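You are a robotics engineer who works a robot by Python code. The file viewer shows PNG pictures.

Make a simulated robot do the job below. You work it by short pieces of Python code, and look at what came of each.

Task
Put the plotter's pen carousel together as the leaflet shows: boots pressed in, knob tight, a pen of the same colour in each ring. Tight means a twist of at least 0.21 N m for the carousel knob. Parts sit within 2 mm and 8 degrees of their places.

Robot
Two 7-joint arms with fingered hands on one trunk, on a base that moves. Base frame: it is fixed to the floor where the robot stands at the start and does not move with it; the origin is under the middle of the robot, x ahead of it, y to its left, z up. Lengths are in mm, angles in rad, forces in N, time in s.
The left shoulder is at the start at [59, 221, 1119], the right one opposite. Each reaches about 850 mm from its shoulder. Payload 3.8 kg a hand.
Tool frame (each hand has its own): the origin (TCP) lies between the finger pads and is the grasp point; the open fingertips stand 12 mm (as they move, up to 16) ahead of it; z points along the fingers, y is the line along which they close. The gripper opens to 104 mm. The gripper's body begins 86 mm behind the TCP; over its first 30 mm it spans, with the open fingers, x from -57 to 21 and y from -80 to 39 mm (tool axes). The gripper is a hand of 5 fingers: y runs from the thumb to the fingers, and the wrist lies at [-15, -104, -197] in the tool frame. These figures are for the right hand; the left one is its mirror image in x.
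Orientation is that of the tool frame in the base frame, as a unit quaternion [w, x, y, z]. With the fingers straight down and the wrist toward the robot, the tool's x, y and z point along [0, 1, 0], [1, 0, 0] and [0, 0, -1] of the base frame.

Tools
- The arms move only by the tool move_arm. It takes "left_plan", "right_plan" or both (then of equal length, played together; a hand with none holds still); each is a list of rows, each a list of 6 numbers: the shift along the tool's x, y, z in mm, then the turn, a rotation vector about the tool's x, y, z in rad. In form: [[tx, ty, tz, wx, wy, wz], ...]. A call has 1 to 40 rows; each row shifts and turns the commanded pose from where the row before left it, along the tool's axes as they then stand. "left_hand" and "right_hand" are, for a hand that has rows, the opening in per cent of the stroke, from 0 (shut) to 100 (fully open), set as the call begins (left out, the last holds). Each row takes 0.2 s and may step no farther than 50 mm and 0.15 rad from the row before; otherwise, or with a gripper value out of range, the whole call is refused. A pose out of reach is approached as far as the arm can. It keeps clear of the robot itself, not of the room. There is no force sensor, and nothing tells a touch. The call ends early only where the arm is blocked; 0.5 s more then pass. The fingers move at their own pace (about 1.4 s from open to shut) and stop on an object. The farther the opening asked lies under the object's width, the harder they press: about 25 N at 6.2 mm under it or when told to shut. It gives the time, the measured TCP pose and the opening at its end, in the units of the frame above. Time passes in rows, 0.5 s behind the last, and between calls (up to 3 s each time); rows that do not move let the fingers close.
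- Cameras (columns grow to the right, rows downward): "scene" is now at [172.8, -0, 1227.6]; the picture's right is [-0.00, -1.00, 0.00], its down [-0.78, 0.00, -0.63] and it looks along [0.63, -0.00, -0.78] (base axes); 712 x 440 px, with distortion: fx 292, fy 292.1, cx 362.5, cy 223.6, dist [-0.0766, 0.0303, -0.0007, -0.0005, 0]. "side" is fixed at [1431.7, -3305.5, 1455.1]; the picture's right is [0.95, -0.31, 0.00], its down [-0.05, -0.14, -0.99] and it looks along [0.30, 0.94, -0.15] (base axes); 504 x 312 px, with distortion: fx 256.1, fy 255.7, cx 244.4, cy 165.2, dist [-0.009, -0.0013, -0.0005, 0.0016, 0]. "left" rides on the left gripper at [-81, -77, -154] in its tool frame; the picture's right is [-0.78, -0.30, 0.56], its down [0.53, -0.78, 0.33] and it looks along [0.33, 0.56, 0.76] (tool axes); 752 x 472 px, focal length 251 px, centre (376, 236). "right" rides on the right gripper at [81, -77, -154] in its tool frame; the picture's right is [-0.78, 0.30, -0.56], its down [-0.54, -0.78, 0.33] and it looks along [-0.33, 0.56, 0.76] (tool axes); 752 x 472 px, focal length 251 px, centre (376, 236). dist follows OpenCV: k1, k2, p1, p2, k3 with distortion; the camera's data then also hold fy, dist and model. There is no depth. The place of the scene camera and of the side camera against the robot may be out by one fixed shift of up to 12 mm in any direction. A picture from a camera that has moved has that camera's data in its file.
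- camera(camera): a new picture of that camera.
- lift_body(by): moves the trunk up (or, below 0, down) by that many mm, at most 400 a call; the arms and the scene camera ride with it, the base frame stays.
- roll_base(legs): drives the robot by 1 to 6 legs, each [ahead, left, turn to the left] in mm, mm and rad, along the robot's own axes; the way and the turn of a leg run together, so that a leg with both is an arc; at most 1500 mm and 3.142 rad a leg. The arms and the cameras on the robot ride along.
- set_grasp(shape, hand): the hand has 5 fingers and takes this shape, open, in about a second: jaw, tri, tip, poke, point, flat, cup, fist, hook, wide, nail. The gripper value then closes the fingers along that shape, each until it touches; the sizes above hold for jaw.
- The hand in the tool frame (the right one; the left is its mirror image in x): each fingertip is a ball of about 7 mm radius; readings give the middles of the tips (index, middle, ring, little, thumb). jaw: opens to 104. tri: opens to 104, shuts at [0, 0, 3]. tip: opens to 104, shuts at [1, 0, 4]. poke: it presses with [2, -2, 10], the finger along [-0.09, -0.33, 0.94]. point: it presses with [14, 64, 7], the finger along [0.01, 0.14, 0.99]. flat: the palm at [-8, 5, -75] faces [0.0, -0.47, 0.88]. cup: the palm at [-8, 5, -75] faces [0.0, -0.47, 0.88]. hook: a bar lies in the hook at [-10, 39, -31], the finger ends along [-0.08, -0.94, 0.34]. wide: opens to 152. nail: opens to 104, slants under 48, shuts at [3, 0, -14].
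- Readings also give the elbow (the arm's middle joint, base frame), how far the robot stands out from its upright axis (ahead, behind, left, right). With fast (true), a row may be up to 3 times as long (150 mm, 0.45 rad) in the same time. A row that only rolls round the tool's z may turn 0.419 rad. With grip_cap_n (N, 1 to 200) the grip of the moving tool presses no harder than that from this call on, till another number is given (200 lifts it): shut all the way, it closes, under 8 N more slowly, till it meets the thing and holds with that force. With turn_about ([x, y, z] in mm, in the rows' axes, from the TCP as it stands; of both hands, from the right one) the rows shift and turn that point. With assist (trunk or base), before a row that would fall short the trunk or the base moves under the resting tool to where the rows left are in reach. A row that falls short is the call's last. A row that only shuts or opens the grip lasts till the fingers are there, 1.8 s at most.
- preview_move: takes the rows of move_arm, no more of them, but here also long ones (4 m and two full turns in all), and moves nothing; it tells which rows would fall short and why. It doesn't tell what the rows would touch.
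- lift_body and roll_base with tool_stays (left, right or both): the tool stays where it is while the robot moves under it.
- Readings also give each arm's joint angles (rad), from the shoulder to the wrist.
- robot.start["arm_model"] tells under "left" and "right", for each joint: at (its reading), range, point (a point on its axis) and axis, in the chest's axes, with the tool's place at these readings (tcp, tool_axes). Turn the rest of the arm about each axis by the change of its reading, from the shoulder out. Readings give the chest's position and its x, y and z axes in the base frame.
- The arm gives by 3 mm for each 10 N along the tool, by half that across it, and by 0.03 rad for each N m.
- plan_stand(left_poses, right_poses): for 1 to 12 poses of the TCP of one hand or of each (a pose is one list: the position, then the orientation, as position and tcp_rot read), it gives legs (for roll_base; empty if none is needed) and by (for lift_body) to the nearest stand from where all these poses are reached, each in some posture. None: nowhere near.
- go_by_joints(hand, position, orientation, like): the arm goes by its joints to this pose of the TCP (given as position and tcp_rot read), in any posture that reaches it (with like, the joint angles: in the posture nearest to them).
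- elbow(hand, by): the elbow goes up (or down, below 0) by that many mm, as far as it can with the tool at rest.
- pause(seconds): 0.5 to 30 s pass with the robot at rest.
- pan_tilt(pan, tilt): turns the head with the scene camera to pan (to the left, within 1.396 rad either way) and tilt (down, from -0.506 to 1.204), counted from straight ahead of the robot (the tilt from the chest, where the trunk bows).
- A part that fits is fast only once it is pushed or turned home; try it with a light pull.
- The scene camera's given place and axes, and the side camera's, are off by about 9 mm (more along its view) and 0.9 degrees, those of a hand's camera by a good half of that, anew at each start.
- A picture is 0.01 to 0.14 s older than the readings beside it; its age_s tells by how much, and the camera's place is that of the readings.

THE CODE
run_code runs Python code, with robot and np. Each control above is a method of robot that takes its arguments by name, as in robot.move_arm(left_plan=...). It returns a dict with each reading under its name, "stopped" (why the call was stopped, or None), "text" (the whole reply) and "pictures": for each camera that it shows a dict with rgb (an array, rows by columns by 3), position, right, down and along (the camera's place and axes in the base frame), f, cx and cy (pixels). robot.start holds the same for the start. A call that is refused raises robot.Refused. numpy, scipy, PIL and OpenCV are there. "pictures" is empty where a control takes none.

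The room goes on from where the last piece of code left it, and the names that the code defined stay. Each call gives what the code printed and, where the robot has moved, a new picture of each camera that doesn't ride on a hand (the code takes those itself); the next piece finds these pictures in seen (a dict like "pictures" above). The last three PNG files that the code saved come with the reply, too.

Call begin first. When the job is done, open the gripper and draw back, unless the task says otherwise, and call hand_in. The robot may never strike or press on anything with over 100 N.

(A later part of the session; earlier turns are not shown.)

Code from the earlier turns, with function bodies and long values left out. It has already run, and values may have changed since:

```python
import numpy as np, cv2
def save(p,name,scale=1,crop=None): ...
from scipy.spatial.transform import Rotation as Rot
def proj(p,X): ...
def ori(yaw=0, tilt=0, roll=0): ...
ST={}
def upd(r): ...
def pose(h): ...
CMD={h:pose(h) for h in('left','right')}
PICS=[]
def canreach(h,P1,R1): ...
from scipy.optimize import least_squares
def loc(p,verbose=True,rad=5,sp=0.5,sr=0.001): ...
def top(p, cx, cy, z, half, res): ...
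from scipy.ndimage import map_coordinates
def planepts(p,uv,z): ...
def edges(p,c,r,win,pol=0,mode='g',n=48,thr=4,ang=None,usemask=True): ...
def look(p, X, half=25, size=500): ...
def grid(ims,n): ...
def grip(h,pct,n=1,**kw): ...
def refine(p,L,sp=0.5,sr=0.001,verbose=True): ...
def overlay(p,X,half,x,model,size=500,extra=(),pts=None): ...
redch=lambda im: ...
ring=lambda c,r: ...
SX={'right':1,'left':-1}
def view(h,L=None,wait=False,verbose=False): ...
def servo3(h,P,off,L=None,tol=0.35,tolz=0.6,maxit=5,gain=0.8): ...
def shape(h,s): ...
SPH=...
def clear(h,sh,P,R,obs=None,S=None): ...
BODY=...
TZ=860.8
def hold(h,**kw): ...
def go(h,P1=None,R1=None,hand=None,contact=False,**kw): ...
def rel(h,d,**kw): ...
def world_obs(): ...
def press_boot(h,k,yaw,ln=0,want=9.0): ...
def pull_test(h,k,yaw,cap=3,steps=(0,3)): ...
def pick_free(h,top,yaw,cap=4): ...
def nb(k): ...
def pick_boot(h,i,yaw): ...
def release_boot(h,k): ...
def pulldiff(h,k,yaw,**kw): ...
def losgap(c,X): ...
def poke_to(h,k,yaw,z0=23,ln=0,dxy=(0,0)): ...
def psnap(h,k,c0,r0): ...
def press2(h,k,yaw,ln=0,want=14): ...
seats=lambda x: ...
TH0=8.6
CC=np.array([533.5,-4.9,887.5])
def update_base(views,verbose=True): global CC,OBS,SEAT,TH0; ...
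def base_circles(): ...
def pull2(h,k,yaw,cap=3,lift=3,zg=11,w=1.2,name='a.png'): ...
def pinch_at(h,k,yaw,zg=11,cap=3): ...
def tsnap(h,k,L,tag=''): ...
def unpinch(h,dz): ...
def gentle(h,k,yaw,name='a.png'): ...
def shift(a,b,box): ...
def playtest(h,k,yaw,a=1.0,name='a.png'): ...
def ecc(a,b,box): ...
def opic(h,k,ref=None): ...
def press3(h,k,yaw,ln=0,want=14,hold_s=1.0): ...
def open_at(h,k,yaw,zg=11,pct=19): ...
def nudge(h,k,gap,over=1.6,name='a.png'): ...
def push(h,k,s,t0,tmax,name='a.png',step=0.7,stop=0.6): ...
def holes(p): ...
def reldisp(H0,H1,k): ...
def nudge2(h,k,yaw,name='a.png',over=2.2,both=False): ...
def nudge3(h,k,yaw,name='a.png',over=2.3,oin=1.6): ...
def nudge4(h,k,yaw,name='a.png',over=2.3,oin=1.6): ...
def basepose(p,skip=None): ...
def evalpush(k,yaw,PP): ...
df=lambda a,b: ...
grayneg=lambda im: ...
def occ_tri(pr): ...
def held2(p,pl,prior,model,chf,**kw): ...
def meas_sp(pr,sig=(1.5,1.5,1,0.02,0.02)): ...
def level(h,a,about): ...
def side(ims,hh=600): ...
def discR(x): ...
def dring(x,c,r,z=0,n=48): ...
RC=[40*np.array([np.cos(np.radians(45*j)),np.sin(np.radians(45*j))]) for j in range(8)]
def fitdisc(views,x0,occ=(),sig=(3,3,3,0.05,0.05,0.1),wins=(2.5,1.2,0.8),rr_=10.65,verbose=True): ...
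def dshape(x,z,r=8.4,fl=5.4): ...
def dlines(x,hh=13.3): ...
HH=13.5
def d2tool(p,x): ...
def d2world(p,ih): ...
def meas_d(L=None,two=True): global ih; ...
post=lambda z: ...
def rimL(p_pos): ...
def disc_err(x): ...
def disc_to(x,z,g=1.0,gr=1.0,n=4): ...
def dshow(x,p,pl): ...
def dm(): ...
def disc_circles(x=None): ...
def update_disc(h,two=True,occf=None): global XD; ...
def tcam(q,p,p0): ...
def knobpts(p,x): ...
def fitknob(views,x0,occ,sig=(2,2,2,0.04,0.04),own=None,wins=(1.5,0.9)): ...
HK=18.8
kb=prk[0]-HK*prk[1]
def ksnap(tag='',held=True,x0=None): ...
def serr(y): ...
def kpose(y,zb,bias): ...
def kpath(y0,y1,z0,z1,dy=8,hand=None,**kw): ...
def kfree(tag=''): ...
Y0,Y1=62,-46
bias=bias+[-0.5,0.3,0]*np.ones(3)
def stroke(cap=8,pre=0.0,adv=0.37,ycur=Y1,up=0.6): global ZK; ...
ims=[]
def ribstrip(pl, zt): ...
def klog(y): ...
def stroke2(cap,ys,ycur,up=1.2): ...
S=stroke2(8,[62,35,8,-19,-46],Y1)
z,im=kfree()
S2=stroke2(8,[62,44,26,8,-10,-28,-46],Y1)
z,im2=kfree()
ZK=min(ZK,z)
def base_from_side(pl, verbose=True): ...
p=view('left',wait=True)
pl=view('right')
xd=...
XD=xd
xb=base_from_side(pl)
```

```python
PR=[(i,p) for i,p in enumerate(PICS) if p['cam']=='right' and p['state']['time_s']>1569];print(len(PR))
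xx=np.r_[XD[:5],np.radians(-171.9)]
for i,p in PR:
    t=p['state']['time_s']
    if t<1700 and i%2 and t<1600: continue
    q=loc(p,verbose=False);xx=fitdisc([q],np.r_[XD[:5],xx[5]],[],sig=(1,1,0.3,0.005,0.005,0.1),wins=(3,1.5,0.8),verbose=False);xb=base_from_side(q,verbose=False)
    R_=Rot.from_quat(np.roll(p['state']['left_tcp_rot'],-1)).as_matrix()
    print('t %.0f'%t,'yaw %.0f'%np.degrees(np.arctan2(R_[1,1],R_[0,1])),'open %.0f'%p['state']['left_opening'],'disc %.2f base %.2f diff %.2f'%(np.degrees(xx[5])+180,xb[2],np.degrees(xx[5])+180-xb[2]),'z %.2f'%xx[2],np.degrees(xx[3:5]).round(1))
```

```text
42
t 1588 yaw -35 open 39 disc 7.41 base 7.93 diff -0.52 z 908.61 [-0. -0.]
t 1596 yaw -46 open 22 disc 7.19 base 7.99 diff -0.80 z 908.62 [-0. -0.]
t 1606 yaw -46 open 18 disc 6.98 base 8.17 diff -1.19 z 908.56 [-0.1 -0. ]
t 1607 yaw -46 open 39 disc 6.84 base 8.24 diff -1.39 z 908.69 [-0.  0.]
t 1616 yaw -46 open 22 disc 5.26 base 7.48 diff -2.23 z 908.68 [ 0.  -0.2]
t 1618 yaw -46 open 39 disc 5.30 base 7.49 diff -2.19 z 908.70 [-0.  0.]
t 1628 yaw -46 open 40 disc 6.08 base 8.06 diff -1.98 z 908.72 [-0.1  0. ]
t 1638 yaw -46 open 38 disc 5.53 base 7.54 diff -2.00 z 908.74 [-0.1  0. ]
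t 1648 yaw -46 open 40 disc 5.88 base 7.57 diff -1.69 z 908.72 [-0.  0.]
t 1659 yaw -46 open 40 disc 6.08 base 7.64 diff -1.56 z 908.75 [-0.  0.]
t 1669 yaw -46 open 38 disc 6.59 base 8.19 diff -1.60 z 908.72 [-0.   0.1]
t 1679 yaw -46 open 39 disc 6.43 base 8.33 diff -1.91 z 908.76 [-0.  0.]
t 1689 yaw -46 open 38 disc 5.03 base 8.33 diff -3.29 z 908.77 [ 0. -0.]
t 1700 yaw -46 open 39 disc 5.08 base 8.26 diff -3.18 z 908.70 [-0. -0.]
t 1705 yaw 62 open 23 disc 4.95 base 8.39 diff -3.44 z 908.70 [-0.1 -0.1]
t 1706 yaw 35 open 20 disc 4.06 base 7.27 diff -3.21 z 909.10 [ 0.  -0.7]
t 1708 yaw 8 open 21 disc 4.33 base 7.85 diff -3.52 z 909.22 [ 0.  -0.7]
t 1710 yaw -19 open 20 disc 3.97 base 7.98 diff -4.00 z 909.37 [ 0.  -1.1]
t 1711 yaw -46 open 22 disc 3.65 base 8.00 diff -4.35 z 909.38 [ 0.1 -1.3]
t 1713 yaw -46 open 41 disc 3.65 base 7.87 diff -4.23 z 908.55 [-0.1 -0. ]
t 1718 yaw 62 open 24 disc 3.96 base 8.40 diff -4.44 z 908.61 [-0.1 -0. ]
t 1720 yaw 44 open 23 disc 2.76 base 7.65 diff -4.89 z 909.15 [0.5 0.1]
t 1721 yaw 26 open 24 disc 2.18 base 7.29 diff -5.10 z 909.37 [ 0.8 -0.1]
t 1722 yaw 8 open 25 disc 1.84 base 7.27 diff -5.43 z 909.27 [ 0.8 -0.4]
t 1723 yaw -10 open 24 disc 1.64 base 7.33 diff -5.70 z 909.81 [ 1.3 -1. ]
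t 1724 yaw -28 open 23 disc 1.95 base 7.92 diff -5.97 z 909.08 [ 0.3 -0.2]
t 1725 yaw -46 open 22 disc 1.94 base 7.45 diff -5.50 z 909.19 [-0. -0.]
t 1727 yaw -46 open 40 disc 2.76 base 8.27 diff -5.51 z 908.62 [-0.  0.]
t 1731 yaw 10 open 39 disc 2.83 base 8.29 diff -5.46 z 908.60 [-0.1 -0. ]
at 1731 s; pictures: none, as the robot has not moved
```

```python
def ringc(j,x=None):
    x=XD if x is None else x
    return x[:3]+discR(x)@np.r_[RC[j],0]
print(SPH['poke'].round(0).tolist());print(BODY.round(0).tolist())
SPH['tri']=np.vstack([SPH['tip'][:10]+[8,3,0,0],SPH['tip'][:10]+[-9,3,0,0],SPH['tip'][10:20]+[0,-3,0,0],SPH['tip'][30:],[[9,22,4,7],[-9,22,4,7],[0,-24,3,7.5],[9,26,-3,7.3],[-9,26,-3,7.3],[0,-28,-7,9]]])
def sph(h,sh,P,R,body=True):
    S=np.vstack([SPH[sh],BODY]) if body else SPH[sh];return np.c_[P+(S[:,:3]*[SX[h],1,1])@R.T,S[:,3]]
def sgap(A,B): return round(float((np.linalg.norm(A[:,None,:3]-B[None,:,:3],axis=2)-A[:,None,3]-B[None,:,3]).min()),1)
po0=np.array([2.7,-0.5,3.0])
for j,nm in((2,'green'),(1,'red')):
  for R_,tag in((ori(70,45),'70,45'),(ori(55,45),'55,45'),(ori(55,35),'55,35'),(ori(40,45,20),'40,45,20'),(ori(45,40,10),'45,40,10')):
    P=ringc(j)+[0,0,3.6]-R_@po0;A=sph('right','poke',P,R_)
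    g=[sgap(A,sph('left','tri',kpose(y,922.4,bias)[0]+serr(y)+bias,ori(y,0))) for y in(60,40,20,0,-20,-40)]
    print(nm,tag,'disc',clear('right','poke',P,R_,[(*XD[:2],54,908.7),(*XD[:2],14.3,941.2)]),'low',round((A[:,2]-A[:,3]).min()-TZ),'left',g,'cam',(P+R_@[80,-84,-160]).round(0))
```

```text
[[2.0, 9.0, -14.0, 8.0], [2.0, 12.0, -20.0, 8.0], [2.0, 14.0, -26.0, 8.0], [2.0, 16.0, -33.0, 8.0], [2.0, 19.0, -39.0, 8.0], [2.0, 19.0, -39.0, 8.0], [4.0, 23.0, -50.0, 9.0], [5.0, 27.0, -62.0, 9.0], [6.0, 31.0, -74.0, 10.0], [8.0, 35.0, -85.0, 10.0], [13.0, 0.0, -37.0, 8.0], [12.0, -5.0, -34.0, 8.0], [12.0, -10.0, -31.0, 9.0], [11.0, -16.0, -28.0, 9.0], [10.0, -21.0, -25.0, 10.0], [10.0, -21.0, -25.0, 10.0], [9.0, -27.0, -31.0, 11.0], [8.0, -33.0, -38.0, 12.0], [6.0, -39.0, -44.0, 12.0], [5.0, -45.0, -50.0, 13.0], [5.0, -45.0, -50.0, 13.0], [4.0, -46.0, -60.0, 15.0], [2.0, -48.0, -70.0, 16.0], [1.0, -49.0, -80.0, 18.0], [0.0, -50.0, -90.0, 20.0], [-9.0, -4.0, -41.0, 7.0], [-9.0, -2.0, -37.0, 7.0], [-10.0, 0.0, -34.0, 7.0], [-10.0, 2.0, -30.0, 7.0], [-10.0, 4.0, -26.0, 8.0], [-10.0, 4.0, -26.0, 8.0], [-10.0, 11.0, -26.0, 8.0], [-10.0, 18.0, -26.0, 8.0], [-11.0, 25.0, -27.0, 8.0], [-11.0, 32.0, -27.0, 8.0], [-25.0, -7.0, -52.0, 7.0], [-26.0, -5.0, -48.0, 7.0], [-26.0, -2.0, -44.0, 7.0], [-26.0, -0.0, -40.0, 7.0], [-27.0, 2.0, -36.0, 8.0], [-27.0, 2.0, -36.0, 8.0], [-28.0, 9.0, -36.0, 8.0], [-28.0, 16.0, -36.0, 8.0], [-28.0, 23.0, -36.0, 8.0], [-29.0, 30.0, -36.0, 8.0], [-40.0, 0.0, -44.0, 7.0], [-41.0, 6.0, -44.0, 7.0], [-42.0, 12.0, -44.0, 8.0], [-42.0, 18.0, -44.0, 8.0], [-43.0, 24.0, -44.0, 8.0]]
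[[-35, 15, -95, 22], [0, 15, -95, 22], [-35, -25, -115, 22], [0, -50, -100, 24], [-15, -65, -150, 45], [-15, -104, -197, 55], [80, -84, -160, 30], [-45, 22, -47, 8]]
green 70,45 disc 9.7 low 44 left [7.9, 20.8, 29.0, 22.4, 10.9, -0.1] cam [ 402. -182.  968.]
green 55,45 disc 6.7 low 44 left [1.7, 14.1, 27.9, 26.0, 14.5, 3.4] cam [ 371. -143.  968.]
green 55,35 disc 9.5 low 53 left [-8.8, 6.7, 22.4, 18.5, 7.1, -3.3] cam [ 378. -133.  998.]
green 40,45,20 disc 7.2 low 43 left [15.6, 24.2, 32.2, 29.4, 19.5, 10.7] cam [ 381. -151.  980.]
green 45,40,10 disc 8.0 low 50 left [3.8, 19.1, 29.5, 25.2, 14.0, 4.6] cam [ 376. -135.  992.]
red 70,45 disc 12.6 low 44 left [-10.7, -0.6, 9.9, 19.6, 22.3, 10.4] cam [ 373. -172.  968.]
red 55,45 disc 12.8 low 44 left [-8.7, 1.1, 11.8, 20.4, 28.4, 18.7] cam [ 342. -133.  968.]
red 55,35 disc 14.3 low 53 left [-10.9, -10.2, 2.1, 17.1, 22.2, 10.4] cam [ 349. -123.  998.]
red 40,45,20 disc 12.9 low 43 left [1.7, 7.8, 14.7, 23.1, 25.5, 14.9] cam [ 352. -141.  980.]
red 45,40,10 disc 13.7 low 50 left [-4.0, 1.6, 11.8, 20.2, 23.7, 13.3] cam [ 347. -125.  992.]
at 1731 s; pictures: none, as the robot has not moved
```

```python
Rh=ori(40,45,20);G=ringc(2)
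rel('right',[0,0,30],quiet=True);hold('right',grip_cap_n=200);shape('right','poke');upd(robot.pause(seconds=1.5))
Ph=G+[0,0,20]-Rh@po0
print(canreach('right',Ph,Rh))
go('right',Ph+[0,-40,25],Rh,quiet=True,step=25);go('right',Ph,quiet=True,step=12)
print(ST['right_fingertips'][0],ST['right_joint angles'])
pr_=view('right',disc_circles(),wait=True);p=view('left',disc_circles())
print(pr_['Pt']+pr_['Rt']@ST['right_fingertips'][0]-G)
save(side([look(pr_,XD[:3]+[0,0,5],70,700),look(p,XD[:3]+[0,0,5],70,700)],750),'a.png')
```

```text
True
[2.6, -0.2, 3.6] [1.321, 1.087, -1.496, 1.943, -2.616, -0.136, -2.159]
[ 0.1  1.5 20.7]
at 1738 s; pictures: scene, side, a.png
```

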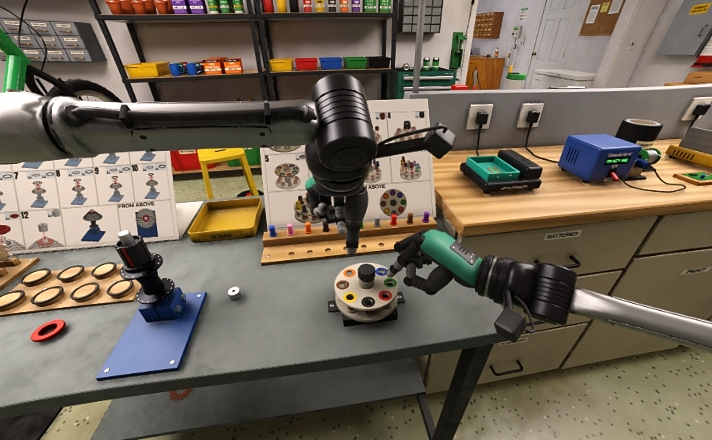

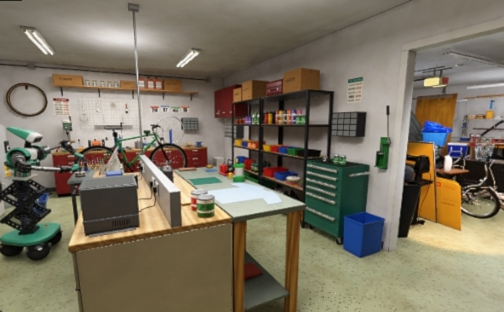

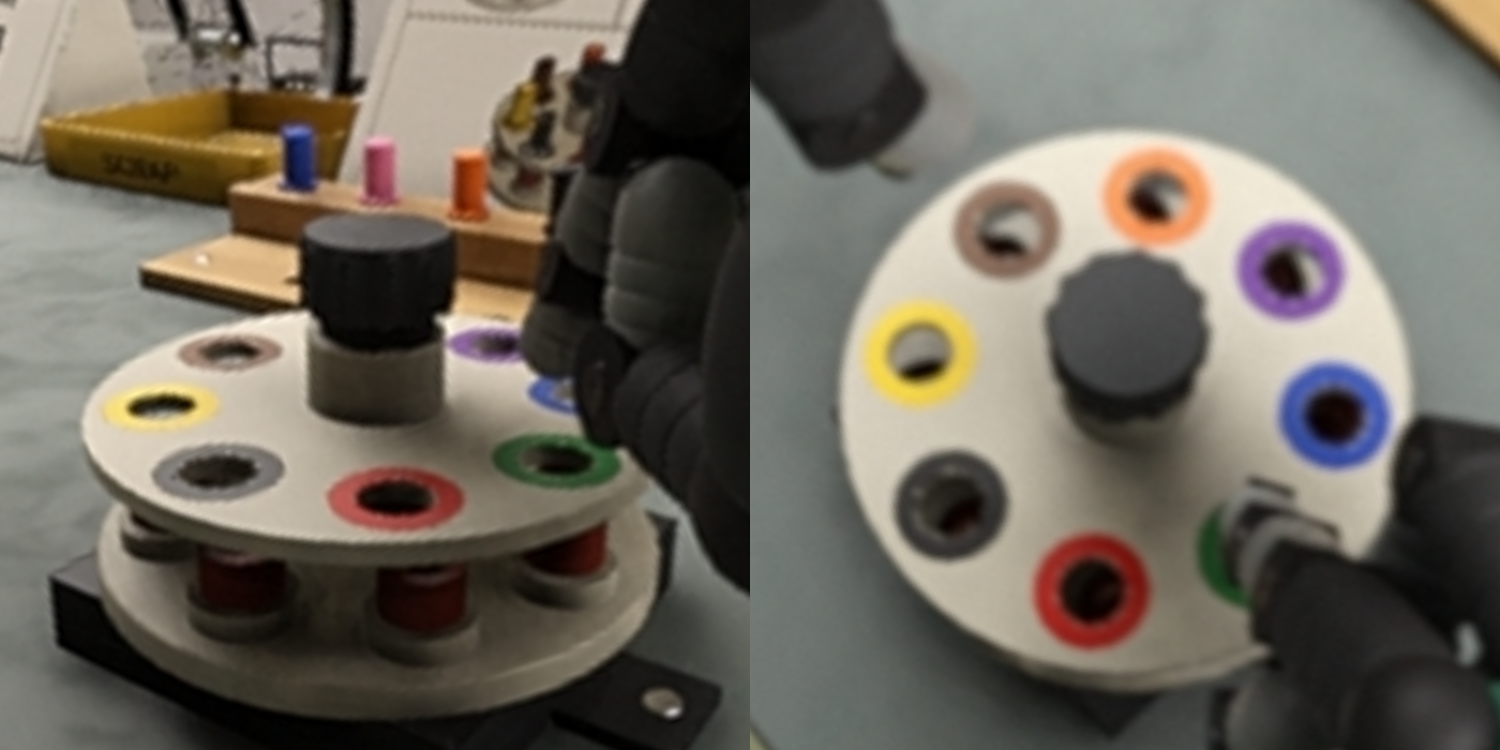

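```python
def upd_disc2():
    global XD
    p=view('left');pl=view('right')
    occ=occ_tri(p)+[(c[:3],c[3]) for c in sph('right','poke',pl['Pt'],pl['Rt'],False)]+[(np.r_[XD[:2],z],14.3) for z in(925,932,936)]
    XD=fitdisc([p,pl],XD,occ,sig=(1,1,0.3,0.005,0.005,0.1),wins=(2.5,1.3,0.8),verbose=False)
    pl=refine(pl,disc_circles(),verbose=False);xb=base_from_side(pl,verbose=False)
    print('  disc',XD[:3].round(2).tolist(),'tilt',np.degrees(XD[3:5]).round(1),'az %.2f base %.2f diff %.2f'%(np.degrees(XD[5])+180,xb[2],np.degrees(XD[5])+180-xb[2]))
    return refine(p,disc_circles(),verbose=False),pl,xb
ZK=922.4;kb=np.array([-0.3,-0.3,13.6])
P,R=kpose(55,ZK+1,bias);print(canreach('left',P,R))
go('left',P+[0,0,35],R,hand=40,quiet=True);go('left',P,quiet=True,step=10)
E=[]
for y in(55,35,15,-5,-25):
    if y!=55: kpath(y+20,y,ZK+1,ZK+1,dy=7)
    p,pl,xb=upd_disc2();e=p['Pt']-CMD['left'][0];E.append(e);print(y,e.round(2),(p['Pt']+p['Rt']@kb-[*XD[:2],0]).round(1))
E=np.array(E);YE=[55,35,15,-5,-25]
```

```text
True
  disc [532.63, -4.91, 908.56] tilt [-0.1  0. ] az 2.82 base 8.33 diff -5.51
55 [-1.5 -3.  -2.1] [ -2.1   0.2 921.5]
  disc [532.78, -4.79, 908.4] tilt [-0. -0.] az 2.93 base 8.34 diff -5.41
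35 [-2.5 -2.9 -3. ] [ -3.7   0.1 920.9]
  disc [532.24, -5.21, 908.38] tilt [-0.1 -0.1] az 2.88 base 8.41 diff -5.54
15 [-1.8 -3.3 -1.9] [ -2.7   0.4 922.2]
  disc [532.36, -4.42, 908.24] tilt [-0.  -0.1] az 2.75 base 8.34 diff -5.60
-5 [-1.5 -2.9 -3.4] [ -3.4  -0.  920.7]
  disc [532.3, -4.93, 908.49] tilt [-0.2 -0.1] az 2.82 base 8.17 diff -5.36
-25 [-1.8 -3.5 -2.6] [ -3.6   0.8 921.3]
at 1745 s; pictures: scene, side
```

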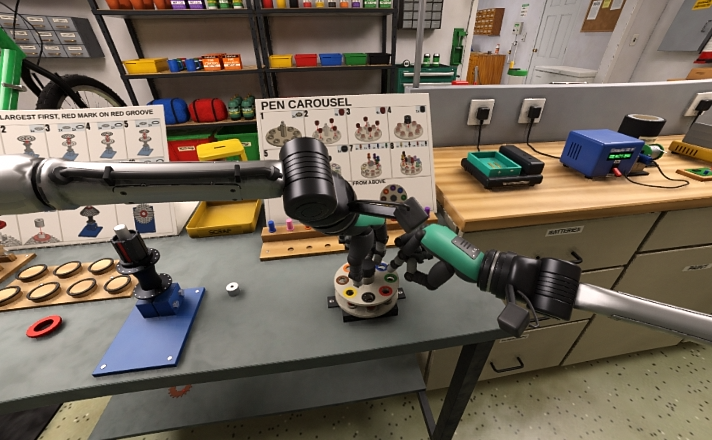

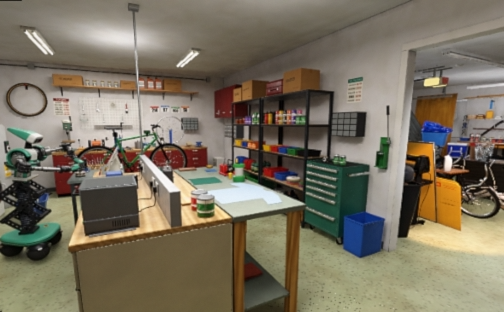

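```python
EM=E.mean(0);print(EM)
def serr(y): return EM
bias=np.zeros(3);KC=np.array([532.5,-4.9])
def kpose(y,zb,bias):
    R=ori(y,0);return np.r_[KC,zb]-R@kb-EM-bias,R
def ribphase(p,pl=None):
    # rib phase (deg, modulo 30) from the outline of the knob's top in the hand's own picture
    g=p['rgb'].astype(np.float32).mean(-1);t=np.radians(np.arange(0,360,2.));r=np.linspace(11.5,16.5,26)
    P=np.stack([KC[0]+np.cos(t)[:,None]*r,KC[1]+np.sin(t)[:,None]*r,np.full((180,26),ZK+HK-1.0)],-1);uv=proj(p,P.reshape(-1,3))
    return map_coordinates(g,[uv[:,1],uv[:,0]],order=3).reshape(180,26).T
def klog2(y):
    p,pl,xb=upd_disc2();rv=np.degrees(Rot.from_matrix(p['Rt']@CMD['left'][1].T).as_rotvec());ft=np.array(ST['left_fingertips'])
    print('   y%4d'%y,'lag %.2f'%rv[2],'hand',(p['Pt']+p['Rt']@kb-[*KC,0]).round(1),'tips',ft[0].round(1),ft[1].round(1),ft[4].round(1))
    return p,pl
def centre_left(y,zb,it=3):
    global EM
    for i in range(it):
        go('left',*kpose(y,zb,bias),quiet=True,n=2);p=view('left',disc_circles());e=p['Pt']+p['Rt']@kb-np.r_[KC,zb]
        if np.abs(e[:2]).max()<0.5 and abs(e[2])<0.9: break
        EM=EM+0.8*e
    print('  centred',e.round(2),EM.round(1))
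centre_left(-25,ZK+0.5)
grip('left',0,grip_cap_n=12);upd(robot.pause(seconds=0.5));S=[klog2(-25)]
for a,b_ in((-25,-15),(-15,-5),(-5,15),(15,45)):
    kpath(a,b_,ZK+0.5,ZK+0.6,dy=5);S.append(klog2(b_))
grip('left',39);z,im=kfree()
save(np.vstack([cv2.resize(ribstrip(pl,ZK+HK),None,fx=3,fy=2) for p,pl in S]),'a.png')
```

```text
[-1.8 -3.1 -2.6]
  centred [ 0.4 -0.3 -0.8] [-1.8 -3.1 -2.6]
  disc [533.11, -4.8, 908.4] tilt [ 0.  -0.1] az 3.29 base 8.68 diff -5.38
   y -25 lag 0.03 hand [  0.   -0.4 921.9] tips [-7.4 16.7  4.3] [ 8.9 17.8  4.7] [  0.9 -18.3   2.9]
  disc [533.03, -4.48, 909.2] tilt [-0.1  0.5] az 4.35 base 9.20 diff -4.85
   y -15 lag -0.20 hand [ -0.4  -1.  922.7] tips [-9.4 16.6  4. ] [ 9.1 18.6  4.3] [  2.2 -17.9   2.7]
  disc [533.11, -4.83, 909.17] tilt [0.  0.7] az 4.62 base 9.43 diff -4.81
   y  -5 lag -0.55 hand [  0.2  -0.9 922.9] tips [-9.4 16.6  4. ] [ 8.1 18.3  3.8] [  1.3 -17.7   2.2]
  disc [533.23, -5.19, 908.82] tilt [0.2 0.4] az 4.74 base 9.57 diff -4.83
   y  15 lag -0.30 hand [  0.5  -0.8 922.1] tips [-9.4 16.6  4. ] [ 8.1 18.3  3.8] [ -0.9 -17.7   2.7]
  disc [533.18, -4.83, 908.84] tilt [0.2 0.4] az 4.33 base 9.33 diff -5.00
   y  45 lag -0.05 hand [  0.5  -0.7 922.1] tips [-9.6 17.9  3.9] [ 9.  17.7  4. ] [ -1.7 -18.7   2.9]
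 free knob bot [0.19, -0.28, 923.13] tilt [-0.   0.2] n 26 0.24
at 1754 s; pictures: scene, side, a.png
```

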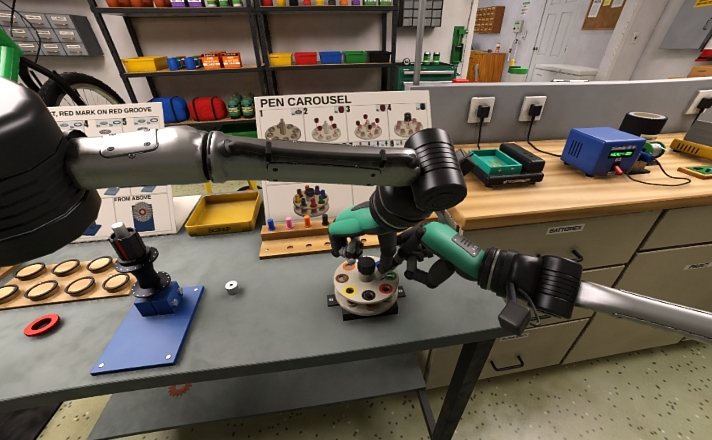

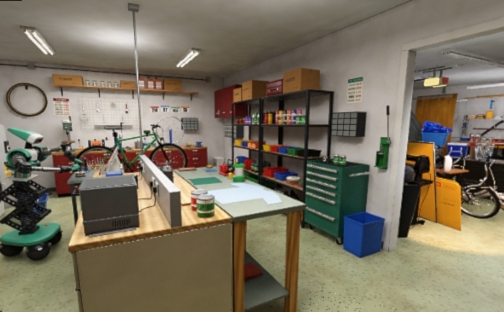

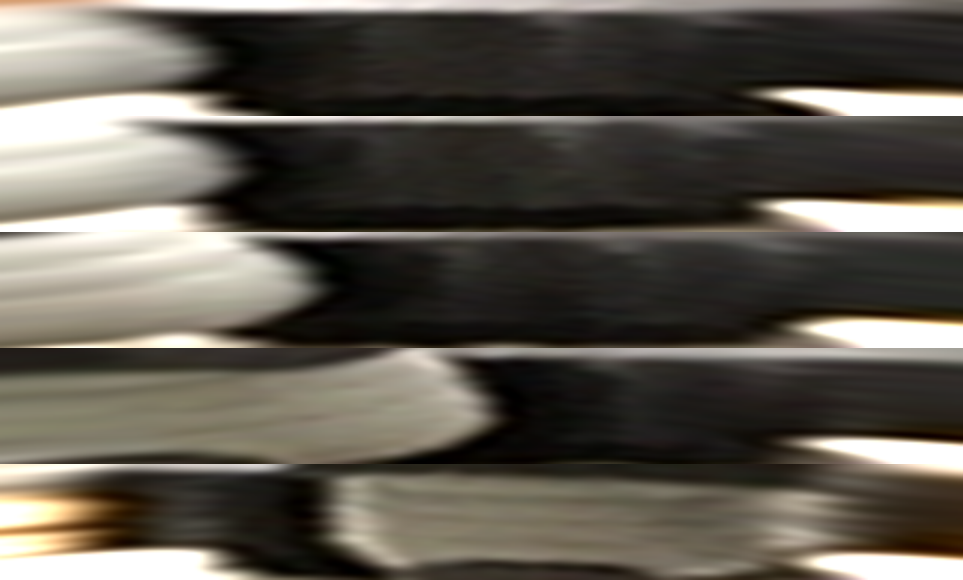

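```python
kpath(45,15,ZK+0.6,ZK+0.6)
p,pl,xb=upd_disc2();G=ringc(2);po=np.array(ST['right_fingertips'][0])*0.7+0.3*po0
pr_,e=servo3('right',G+[0,0,10],po,disc_circles(),tol=0.5,tolz=1.0)
c0=pr_['Pt']-CMD['right'][0]
def rlog():
    p,pl,xb=upd_disc2();b=pl['Pt']+pl['Rt']@ST['right_fingertips'][0]-ringc(2)
    print('    ball-ring',b.round(1),'defl',(pl['Pt']-CMD['right'][0]-c0).round(1),ST['right_fingertips'][0]);return p,pl,xb,b
rel('right',e+[0,0,-5.5],n=4,quiet=True);p,pl,xb,b=rlog()
rel('right',[0,0,-2.5],n=3,quiet=True);p,pl,xb,b=rlog()
save(side([look(pl,G+[0,0,5],30,600),look(p,G+[0,0,5],30,600)]),'a.png')
```

```text
disc [532.82, -4.75, 908.68] tilt [0.  0.1] az 3.92 base 8.75 diff -4.83
  servo it 5 e [0.34, -0.31, 0.18]
  disc [533.02, -5.09, 908.88] tilt [-0.   0.1] az 3.91 base 8.80 diff -4.88
    ball-ring [0.7 0.4 4.2] defl [ 0.7 -0.  -0.1] [2.6, -0.2, 3.6]
  disc [533.07, -4.61, 908.2] tilt [ 0.2 -0.2] az 3.96 base 8.62 diff -4.67
    ball-ring [0.6 0.1 3. ] defl [0.8 0.  0.4] [2.6, -0.2, 3.6]
at 1760 s; pictures: scene, side, a.png
```

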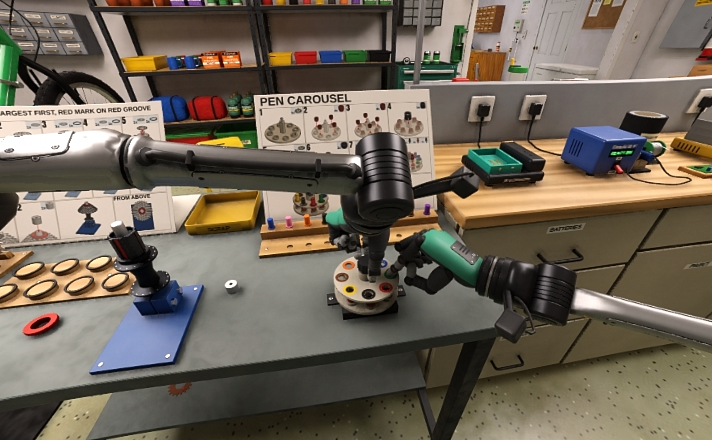

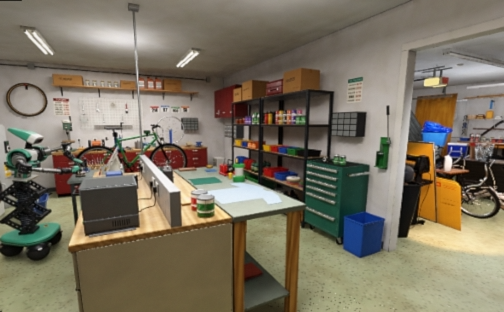

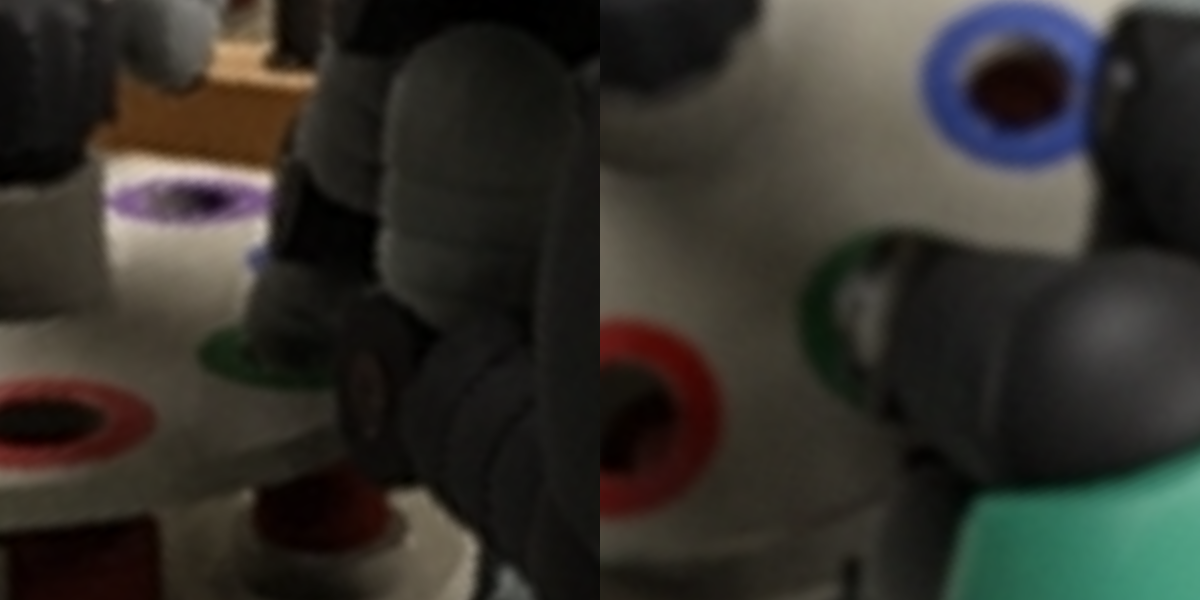

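```python
def tang():
    d=ringc(2)-XD[:3];d/=np.linalg.norm(d);return np.array([-d[1],d[0],0])
rel('right',tang()*1.8+[0,0,-0.8],n=3,quiet=True);p,pl,xb,b=rlog()
for i in range(4):
    da=8.4-(np.degrees(XD[5])+180)
    if abs(da)<0.35: break
    rel('right',tang()*np.clip(np.radians(da)*40*0.9,-1.8,1.8),n=3,quiet=True);p,pl,xb,b=rlog()
save(side([overlay(pl,XD[:3],60,None,None,600,[dring(XD,c,10.65) for c in RC]),overlay(p,XD[:3],60,None,None,600,[dring(XD,c,10.65) for c in RC])],700),'a.png')
```

```text
disc [533.33, -4.75, 908.38] tilt [ 0.2 -0. ] az 4.43 base 8.88 diff -4.46
    ball-ring [0.9 0.2 2.5] defl [-0.2 -0.   0.9] [2.6, -0.2, 3.6]
  disc [533.6, -4.54, 908.57] tilt [0.3 0. ] az 8.09 base 8.55 diff -0.46
    ball-ring [ 1.4 -0.8  4.5] defl [-0.2 -0.2  1. ] [1.6, 1.9, 2.3]
at 1762 s; pictures: scene, side, a.png
```

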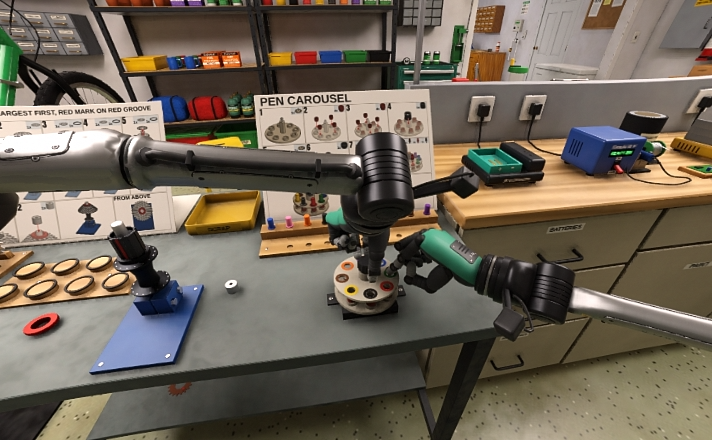

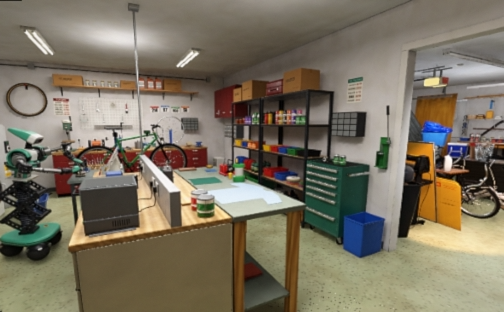

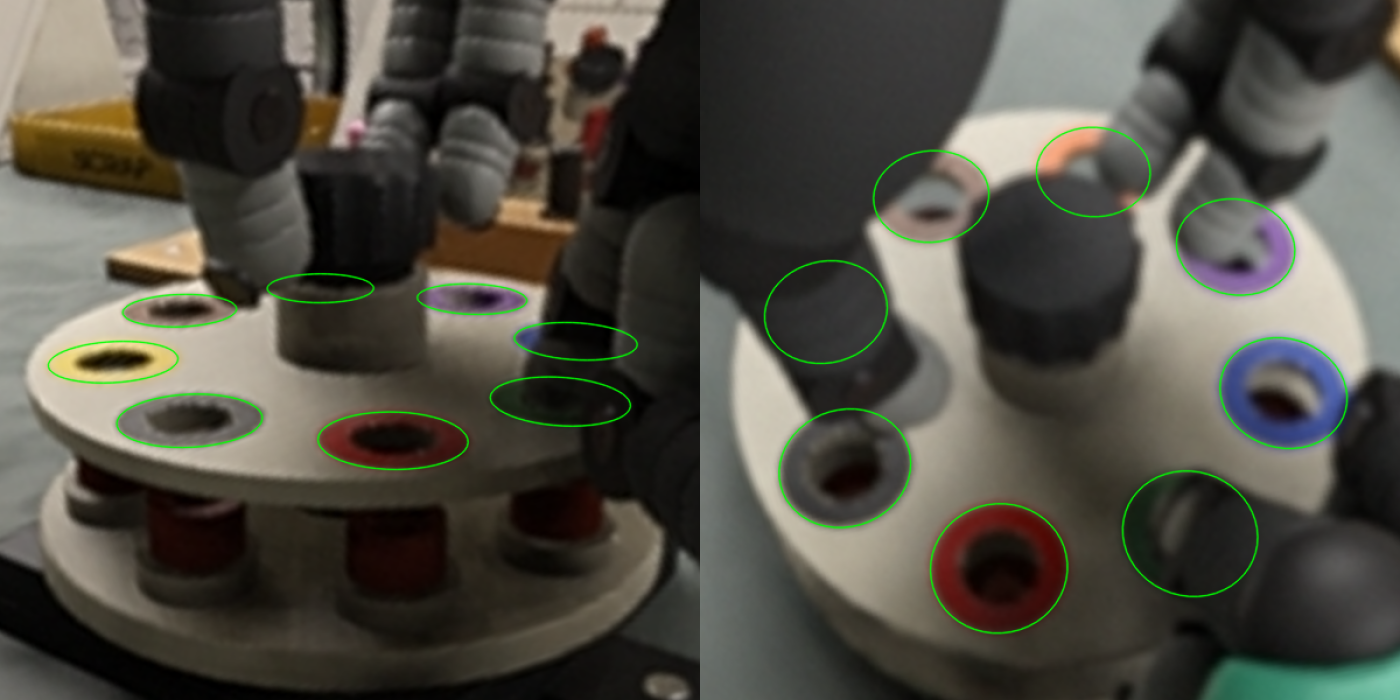

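```python
rel('right',[0,0,-0.8],n=2,quiet=True)
KC=np.array([533.1,-4.7])
kpath(15,50,ZK+0.6,ZK+0.6);centre_left(50,ZK+0.3)
grip('left',0,grip_cap_n=12);upd(robot.pause(seconds=0.5));S=[klog2(50)];y=50
for y1 in(25,5,-5,-15,-25):
    kpath(y,y1,ZK,ZK,dy=5);y=y1;S.append(klog2(y))
    if np.degrees(XD[5])+180<6.3: print('disc dragged');break
save(np.vstack([cv2.resize(ribstrip(pl,ZK+HK),None,fx=3,fy=2) for p,pl in S]),'a.png')
save(grid([(255*(top(p,*KC,ZK+HK-6,21,0.14)[:300,:300]/255.)**0.6).astype(np.uint8) for p,pl in S],len(S)),'b.png')
```

```text
centred [ 0.2  0.4 -0.2] [-1.1 -3.7 -3.3]
  disc [533.11, -4.64, 908.85] tilt [0.2 0.1] az 12.20 base 9.18 diff 3.02
   y  50 lag -0.13 hand [ -0.2  -0.  922.7] tips [-9.5 16.8  4. ] [ 8.5 17.4  4.1] [  0.4 -19.1   2.4]
  disc [533.78, -4.4, 908.47] tilt [ 0. -0.] az 11.32 base 8.52 diff 2.81
   y  25 lag 0.12 hand [  0.5   0.9 922. ] tips [-9.5 16.8  4. ] [ 8.7 16.1  3.4] [ -1.3 -18.8   3.2]
  disc [533.43, -4.19, 908.4] tilt [ 0.1 -0. ] az 10.86 base 8.22 diff 2.63
   y   5 lag 0.38 hand [  0.4   1.  921.8] tips [-9.5 16.8  4. ] [ 8.7 16.1  3.4] [ -1.  -18.4   2.9]
  disc [533.56, -4.06, 908.31] tilt [ 0.1 -0. ] az 10.62 base 7.91 diff 2.71
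   y  -5 lag 0.21 hand [  0.4   1.1 922. ] tips [-9.5 16.8  4. ] [ 8.7 16.1  3.4] [ -0.4 -19.2   3. ]
  disc [533.43, -4.18, 908.49] tilt [0.1 0.1] az 9.99 base 7.61 diff 2.38
   y -15 lag 0.20 hand [  0.5   0.9 921.9] tips [-9.5 16.8  4. ] [ 8.7 16.1  3.4] [ -0.4 -19.2   3. ]
  disc [533.57, -3.84, 908.3] tilt [0.1 0.1] az 10.03 base 7.17 diff 2.87
   y -25 lag 0.50 hand [  0.9   1.1 922. ] tips [-9.5 16.8  4. ] [ 8.7 16.1  3.4] [ -0.4 -19.2   3. ]
at 1774 s; pictures: scene, side, a.png, b.png
```

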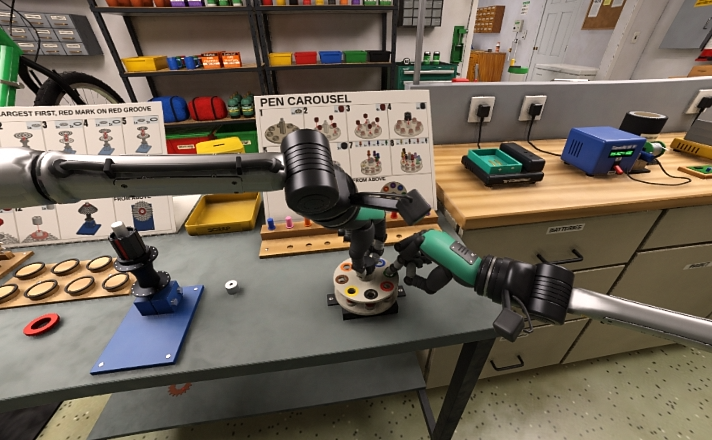

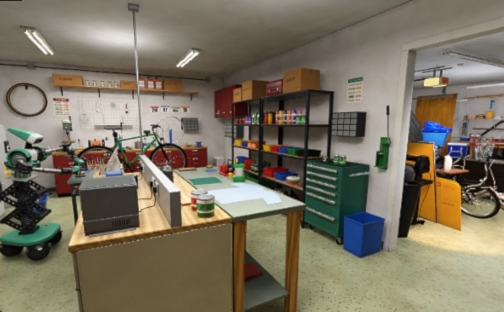

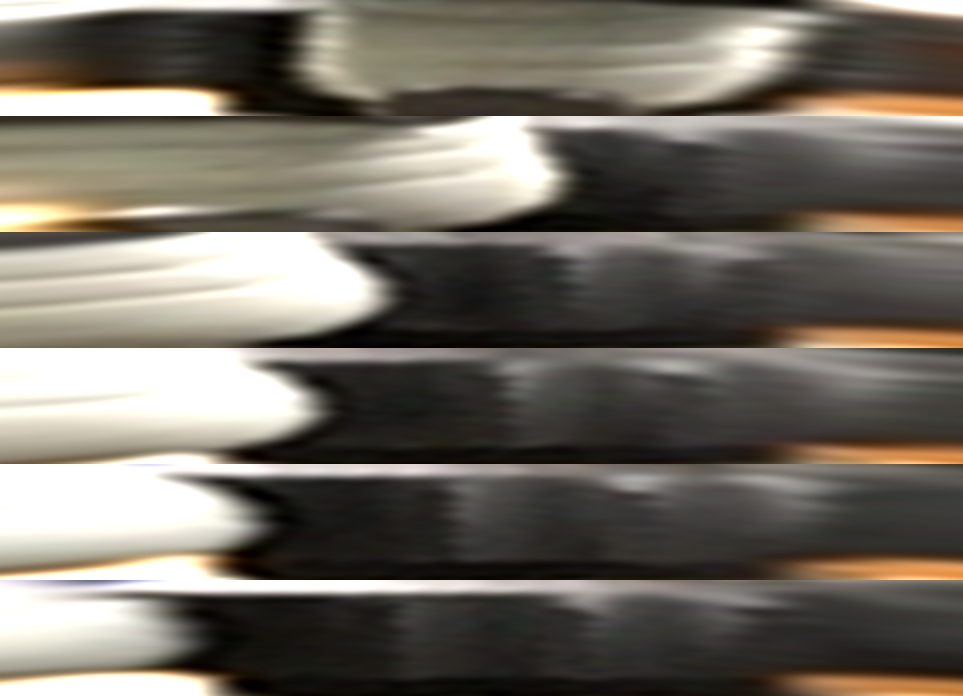

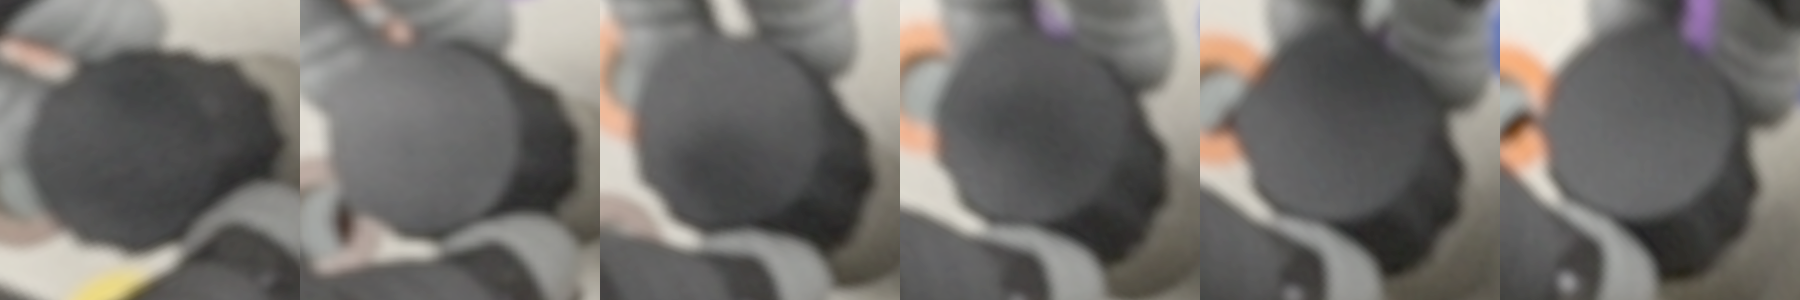

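```python
p,pl,xb,b=rlog()
for i in range(5):
    da=xb[2]-(np.degrees(XD[5])+180)
    if abs(da)<0.6: break
    rel('right',tang()*np.clip(np.radians(da)*40*0.7,-1.2,1.2),n=3,quiet=True);p,pl,xb,b=rlog()
upd(robot.pause(seconds=1.5));p,pl,xb,b=rlog()
```

```text
disc [533.53, -3.86, 908.36] tilt [0.1 0.1] az 10.01 base 7.18 diff 2.83
    ball-ring [1.5 1.3 3.7] defl [0.5 0.1 0.6] [2.6, 3.7, 4.2]
  disc [533.36, -3.97, 908.42] tilt [ 0.2 -0. ] az 9.91 base 7.35 diff 2.56
    ball-ring [1.2 1.1 3.1] defl [ 0.3 -0.3  0.4] [2.1, 4.0, 4.9]
  disc [533.22, -4.15, 908.8] tilt [0.1 0.1] az 9.76 base 7.19 diff 2.57
    ball-ring [0.4 1.  2. ] defl [0.8 0.1 0.5] [1.9, 3.0, 4.9]
  disc [533.33, -4.06, 908.49] tilt [0.  0.1] az 9.64 base 7.21 diff 2.43
    ball-ring [-1.   1.   2.4] defl [0.7 0.4 0.6] [1.9, 3.0, 4.9]
  disc [533.28, -4.04, 908.53] tilt [0.1 0.1] az 9.60 base 7.12 diff 2.49
    ball-ring [-1.4  0.7  2.2] defl [1.4 0.4 0.4] [1.9, 3.0, 4.9]
  disc [533.2, -3.99, 908.48] tilt [0.1 0. ] az 9.57 base 7.26 diff 2.31
    ball-ring [-2.6  0.3  3.1] defl [1.2 0.2 1.3] [1.9, 3.0, 4.9]
  disc [533.26, -4.01, 908.48] tilt [ 0.1 -0. ] az 9.56 base 6.85 diff 2.71
    ball-ring [-2.8  0.4  3.3] defl [1.1 0.2 1.4] [1.9, 3.0, 4.9]
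at 1780 s; pictures: scene, side
```

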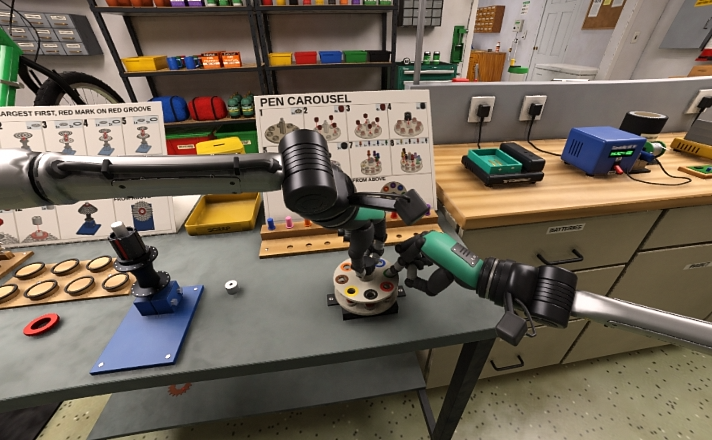

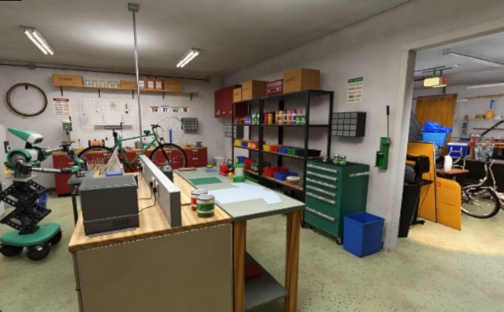

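```python
rel('right',tang()*3.6,n=4,quiet=True);p,pl,xb,b=rlog()
y=-25
for y1 in(-10,12):
    kpath(y,y1,ZK,ZK,dy=5);y=y1;klog2(y)
grip('left',39);upd(robot.pause(seconds=0.5));p,pl,xb,b=rlog()
for i in range(6):
    da=xb[2]+0.2-(np.degrees(XD[5])+180)
    if abs(da)<0.5: break
    rel('right',tang()*np.clip(np.radians(da)*40*0.6,-1.0,1.0),n=3,quiet=True);p,pl,xb,b=rlog()
```

```text
disc [533.38, -4.0, 908.25] tilt [ 0.2 -0. ] az 9.70 base 6.92 diff 2.77
    ball-ring [-1.7 -0.   2.6] defl [0.  0.2 0.8] [2.2, 1.7, 4.1]
  disc [533.24, -3.85, 908.55] tilt [0.1 0.1] az 10.41 base 8.16 diff 2.26
   y -10 lag -0.00 hand [  0.6  -0.5 922. ] tips [-8.8 16.2  3.6] [ 7.9 17.3  4.1] [  3.7 -19.4   3.6]
  disc [532.78, -4.29, 908.64] tilt [0.2 0.1] az 11.08 base 8.66 diff 2.43
   y  12 lag 0.03 hand [  0.6   0.8 921.7] tips [-8.8 16.2  3.6] [ 9.3 16.5  2.6] [ -0.1 -20.1   3.3]
  disc [532.8, -4.69, 908.83] tilt [0.1 0.1] az 10.07 base 8.14 diff 1.93
    ball-ring [-2.  -1.3  1.5] defl [1.2 0.2 1.4] [2.3, -0.9, 3.0]
  disc [532.85, -4.57, 908.72] tilt [0.1 0.1] az 10.18 base 8.04 diff 2.15
    ball-ring [-1.5 -1.6  2.3] defl [1.2 0.  1.1] [1.6, 0.6, 2.8]
  disc [533.09, -4.3, 908.49] tilt [ 0.1 -0.1] az 10.28 base 7.76 diff 2.52
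    ball-ring [-1.6  0.3  3.9] defl [0.7 0.1 0.3] [2.2, 3.9, 3.4]
  disc [532.93, -4.31, 908.6] tilt [ 0. -0.] az 10.15 base 7.80 diff 2.35
    ball-ring [-2.1  0.4  4.3] defl [1.  0.4 0.9] [2.2, 3.9, 3.4]
  disc [532.91, -4.33, 908.7] tilt [-0. -0.] az 10.06 base 7.79 diff 2.27
    ball-ring [-2.5  0.1  4.2] defl [1.4 0.1 1. ] [2.2, 3.9, 3.4]
  disc [532.98, -4.28, 908.48] tilt [ 0.1 -0.1] az 9.53 base 7.44 diff 2.10
    ball-ring [-3.4 -0.2  4.3] defl [ 1.  -0.   0.8] [2.2, 3.9, 3.4]
  disc [533.04, -4.46, 908.72] tilt [0.1 0. ] az 9.49 base 7.13 diff 2.36
    ball-ring [-3.4  0.1  4. ] defl [1.8 0.2 0.6] [2.2, 3.9, 3.4]
at 1792 s; pictures: scene, side
```

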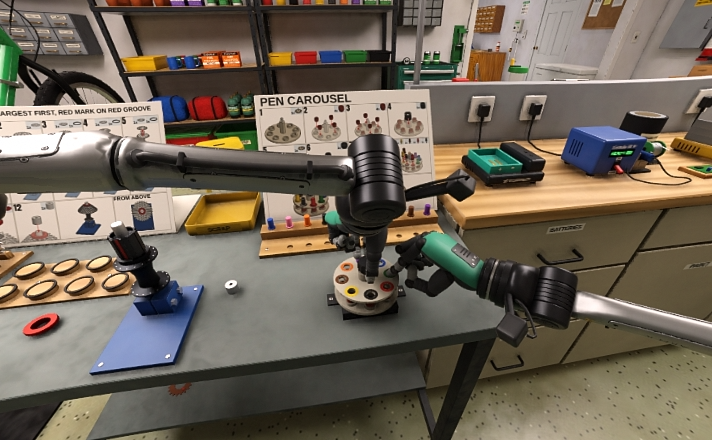

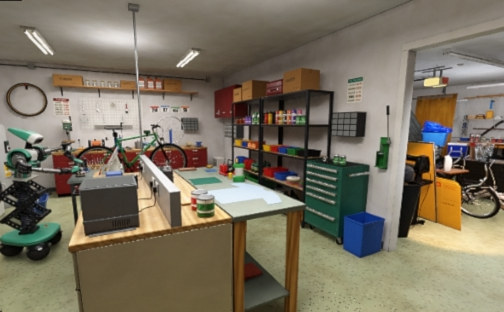

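```python
rel('right',tang()*3.5+[0,0,1],n=3,quiet=True);rel('right',[0,0,9],n=3,quiet=True)
z,im0=kfree('before');kpath(12,-10,ZK,ZK);centre_left(-10,ZK+0.3)
grip('left',0,grip_cap_n=10);upd(robot.pause(seconds=0.5));S=[klog2(-10)];y=-10
for y1 in(5,25,50):
    kpath(y,y1,ZK,ZK,dy=5);y=y1;S.append(klog2(y))
grip('left',39);kpath(50,0,ZK+0.5,ZK+0.5);z,im1=kfree('after');p,pl,xb=upd_disc2()
save(np.vstack([cv2.resize(ribstrip(pl,ZK+HK),None,fx=3,fy=2) for p,pl in S]),'a.png');save(grid([im0,im1],2),'b.png')
```

```text
before free knob bot [-0.06, -0.38, 922.57] tilt [0.3 0.6] n 50 0.2
  centred [ 0.1 -0.1 -0.5] [-1.1 -3.7 -3.3]
  disc [533.21, -4.35, 908.76] tilt [0.  0.1] az 10.65 base 7.88 diff 2.77
   y -10 lag -0.05 hand [ -0.2  -0.1 922.2] tips [-9.4 18.1  4.2] [ 9.2 18.   3.9] [ -0.3 -18.6   3. ]
  disc [533.28, -3.94, 908.77] tilt [-0.2  0.2] az 12.05 base 9.04 diff 3.01
   y   5 lag 0.10 hand [  0.2  -0.5 922.1] tips [-9.2 16.6  3.6] [ 9.2 18.   3.9] [  1.  -19.9   3.1]
  disc [533.29, -3.9, 908.38] tilt [-0.2  0. ] az 11.75 base 9.66 diff 2.08
   y  25 lag -0.60 hand [  1.2  -3.  922.1] tips [-9.2 16.6  3.6] [ 8.3 18.   2.7] [ -0.8 -18.6   2.6]
  disc [533.35, -4.03, 908.34] tilt [-0.6  0.3] az 11.20 base 9.67 diff 1.53
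   y  50 lag 0.05 hand [  0.6  -1.  921.9] tips [-9.2 16.6  3.6] [10.1 18.1  2.8] [ -0.7 -18.8   4. ]
after free knob bot [0.07, -0.35, 922.5] tilt [0.2 0.3] n 53 0.2
  disc [532.93, -4.01, 908.6] tilt [-0.2  0.1] az 12.22 base 9.64 diff 2.58
at 1805 s; pictures: scene, side, a.png, b.png
```

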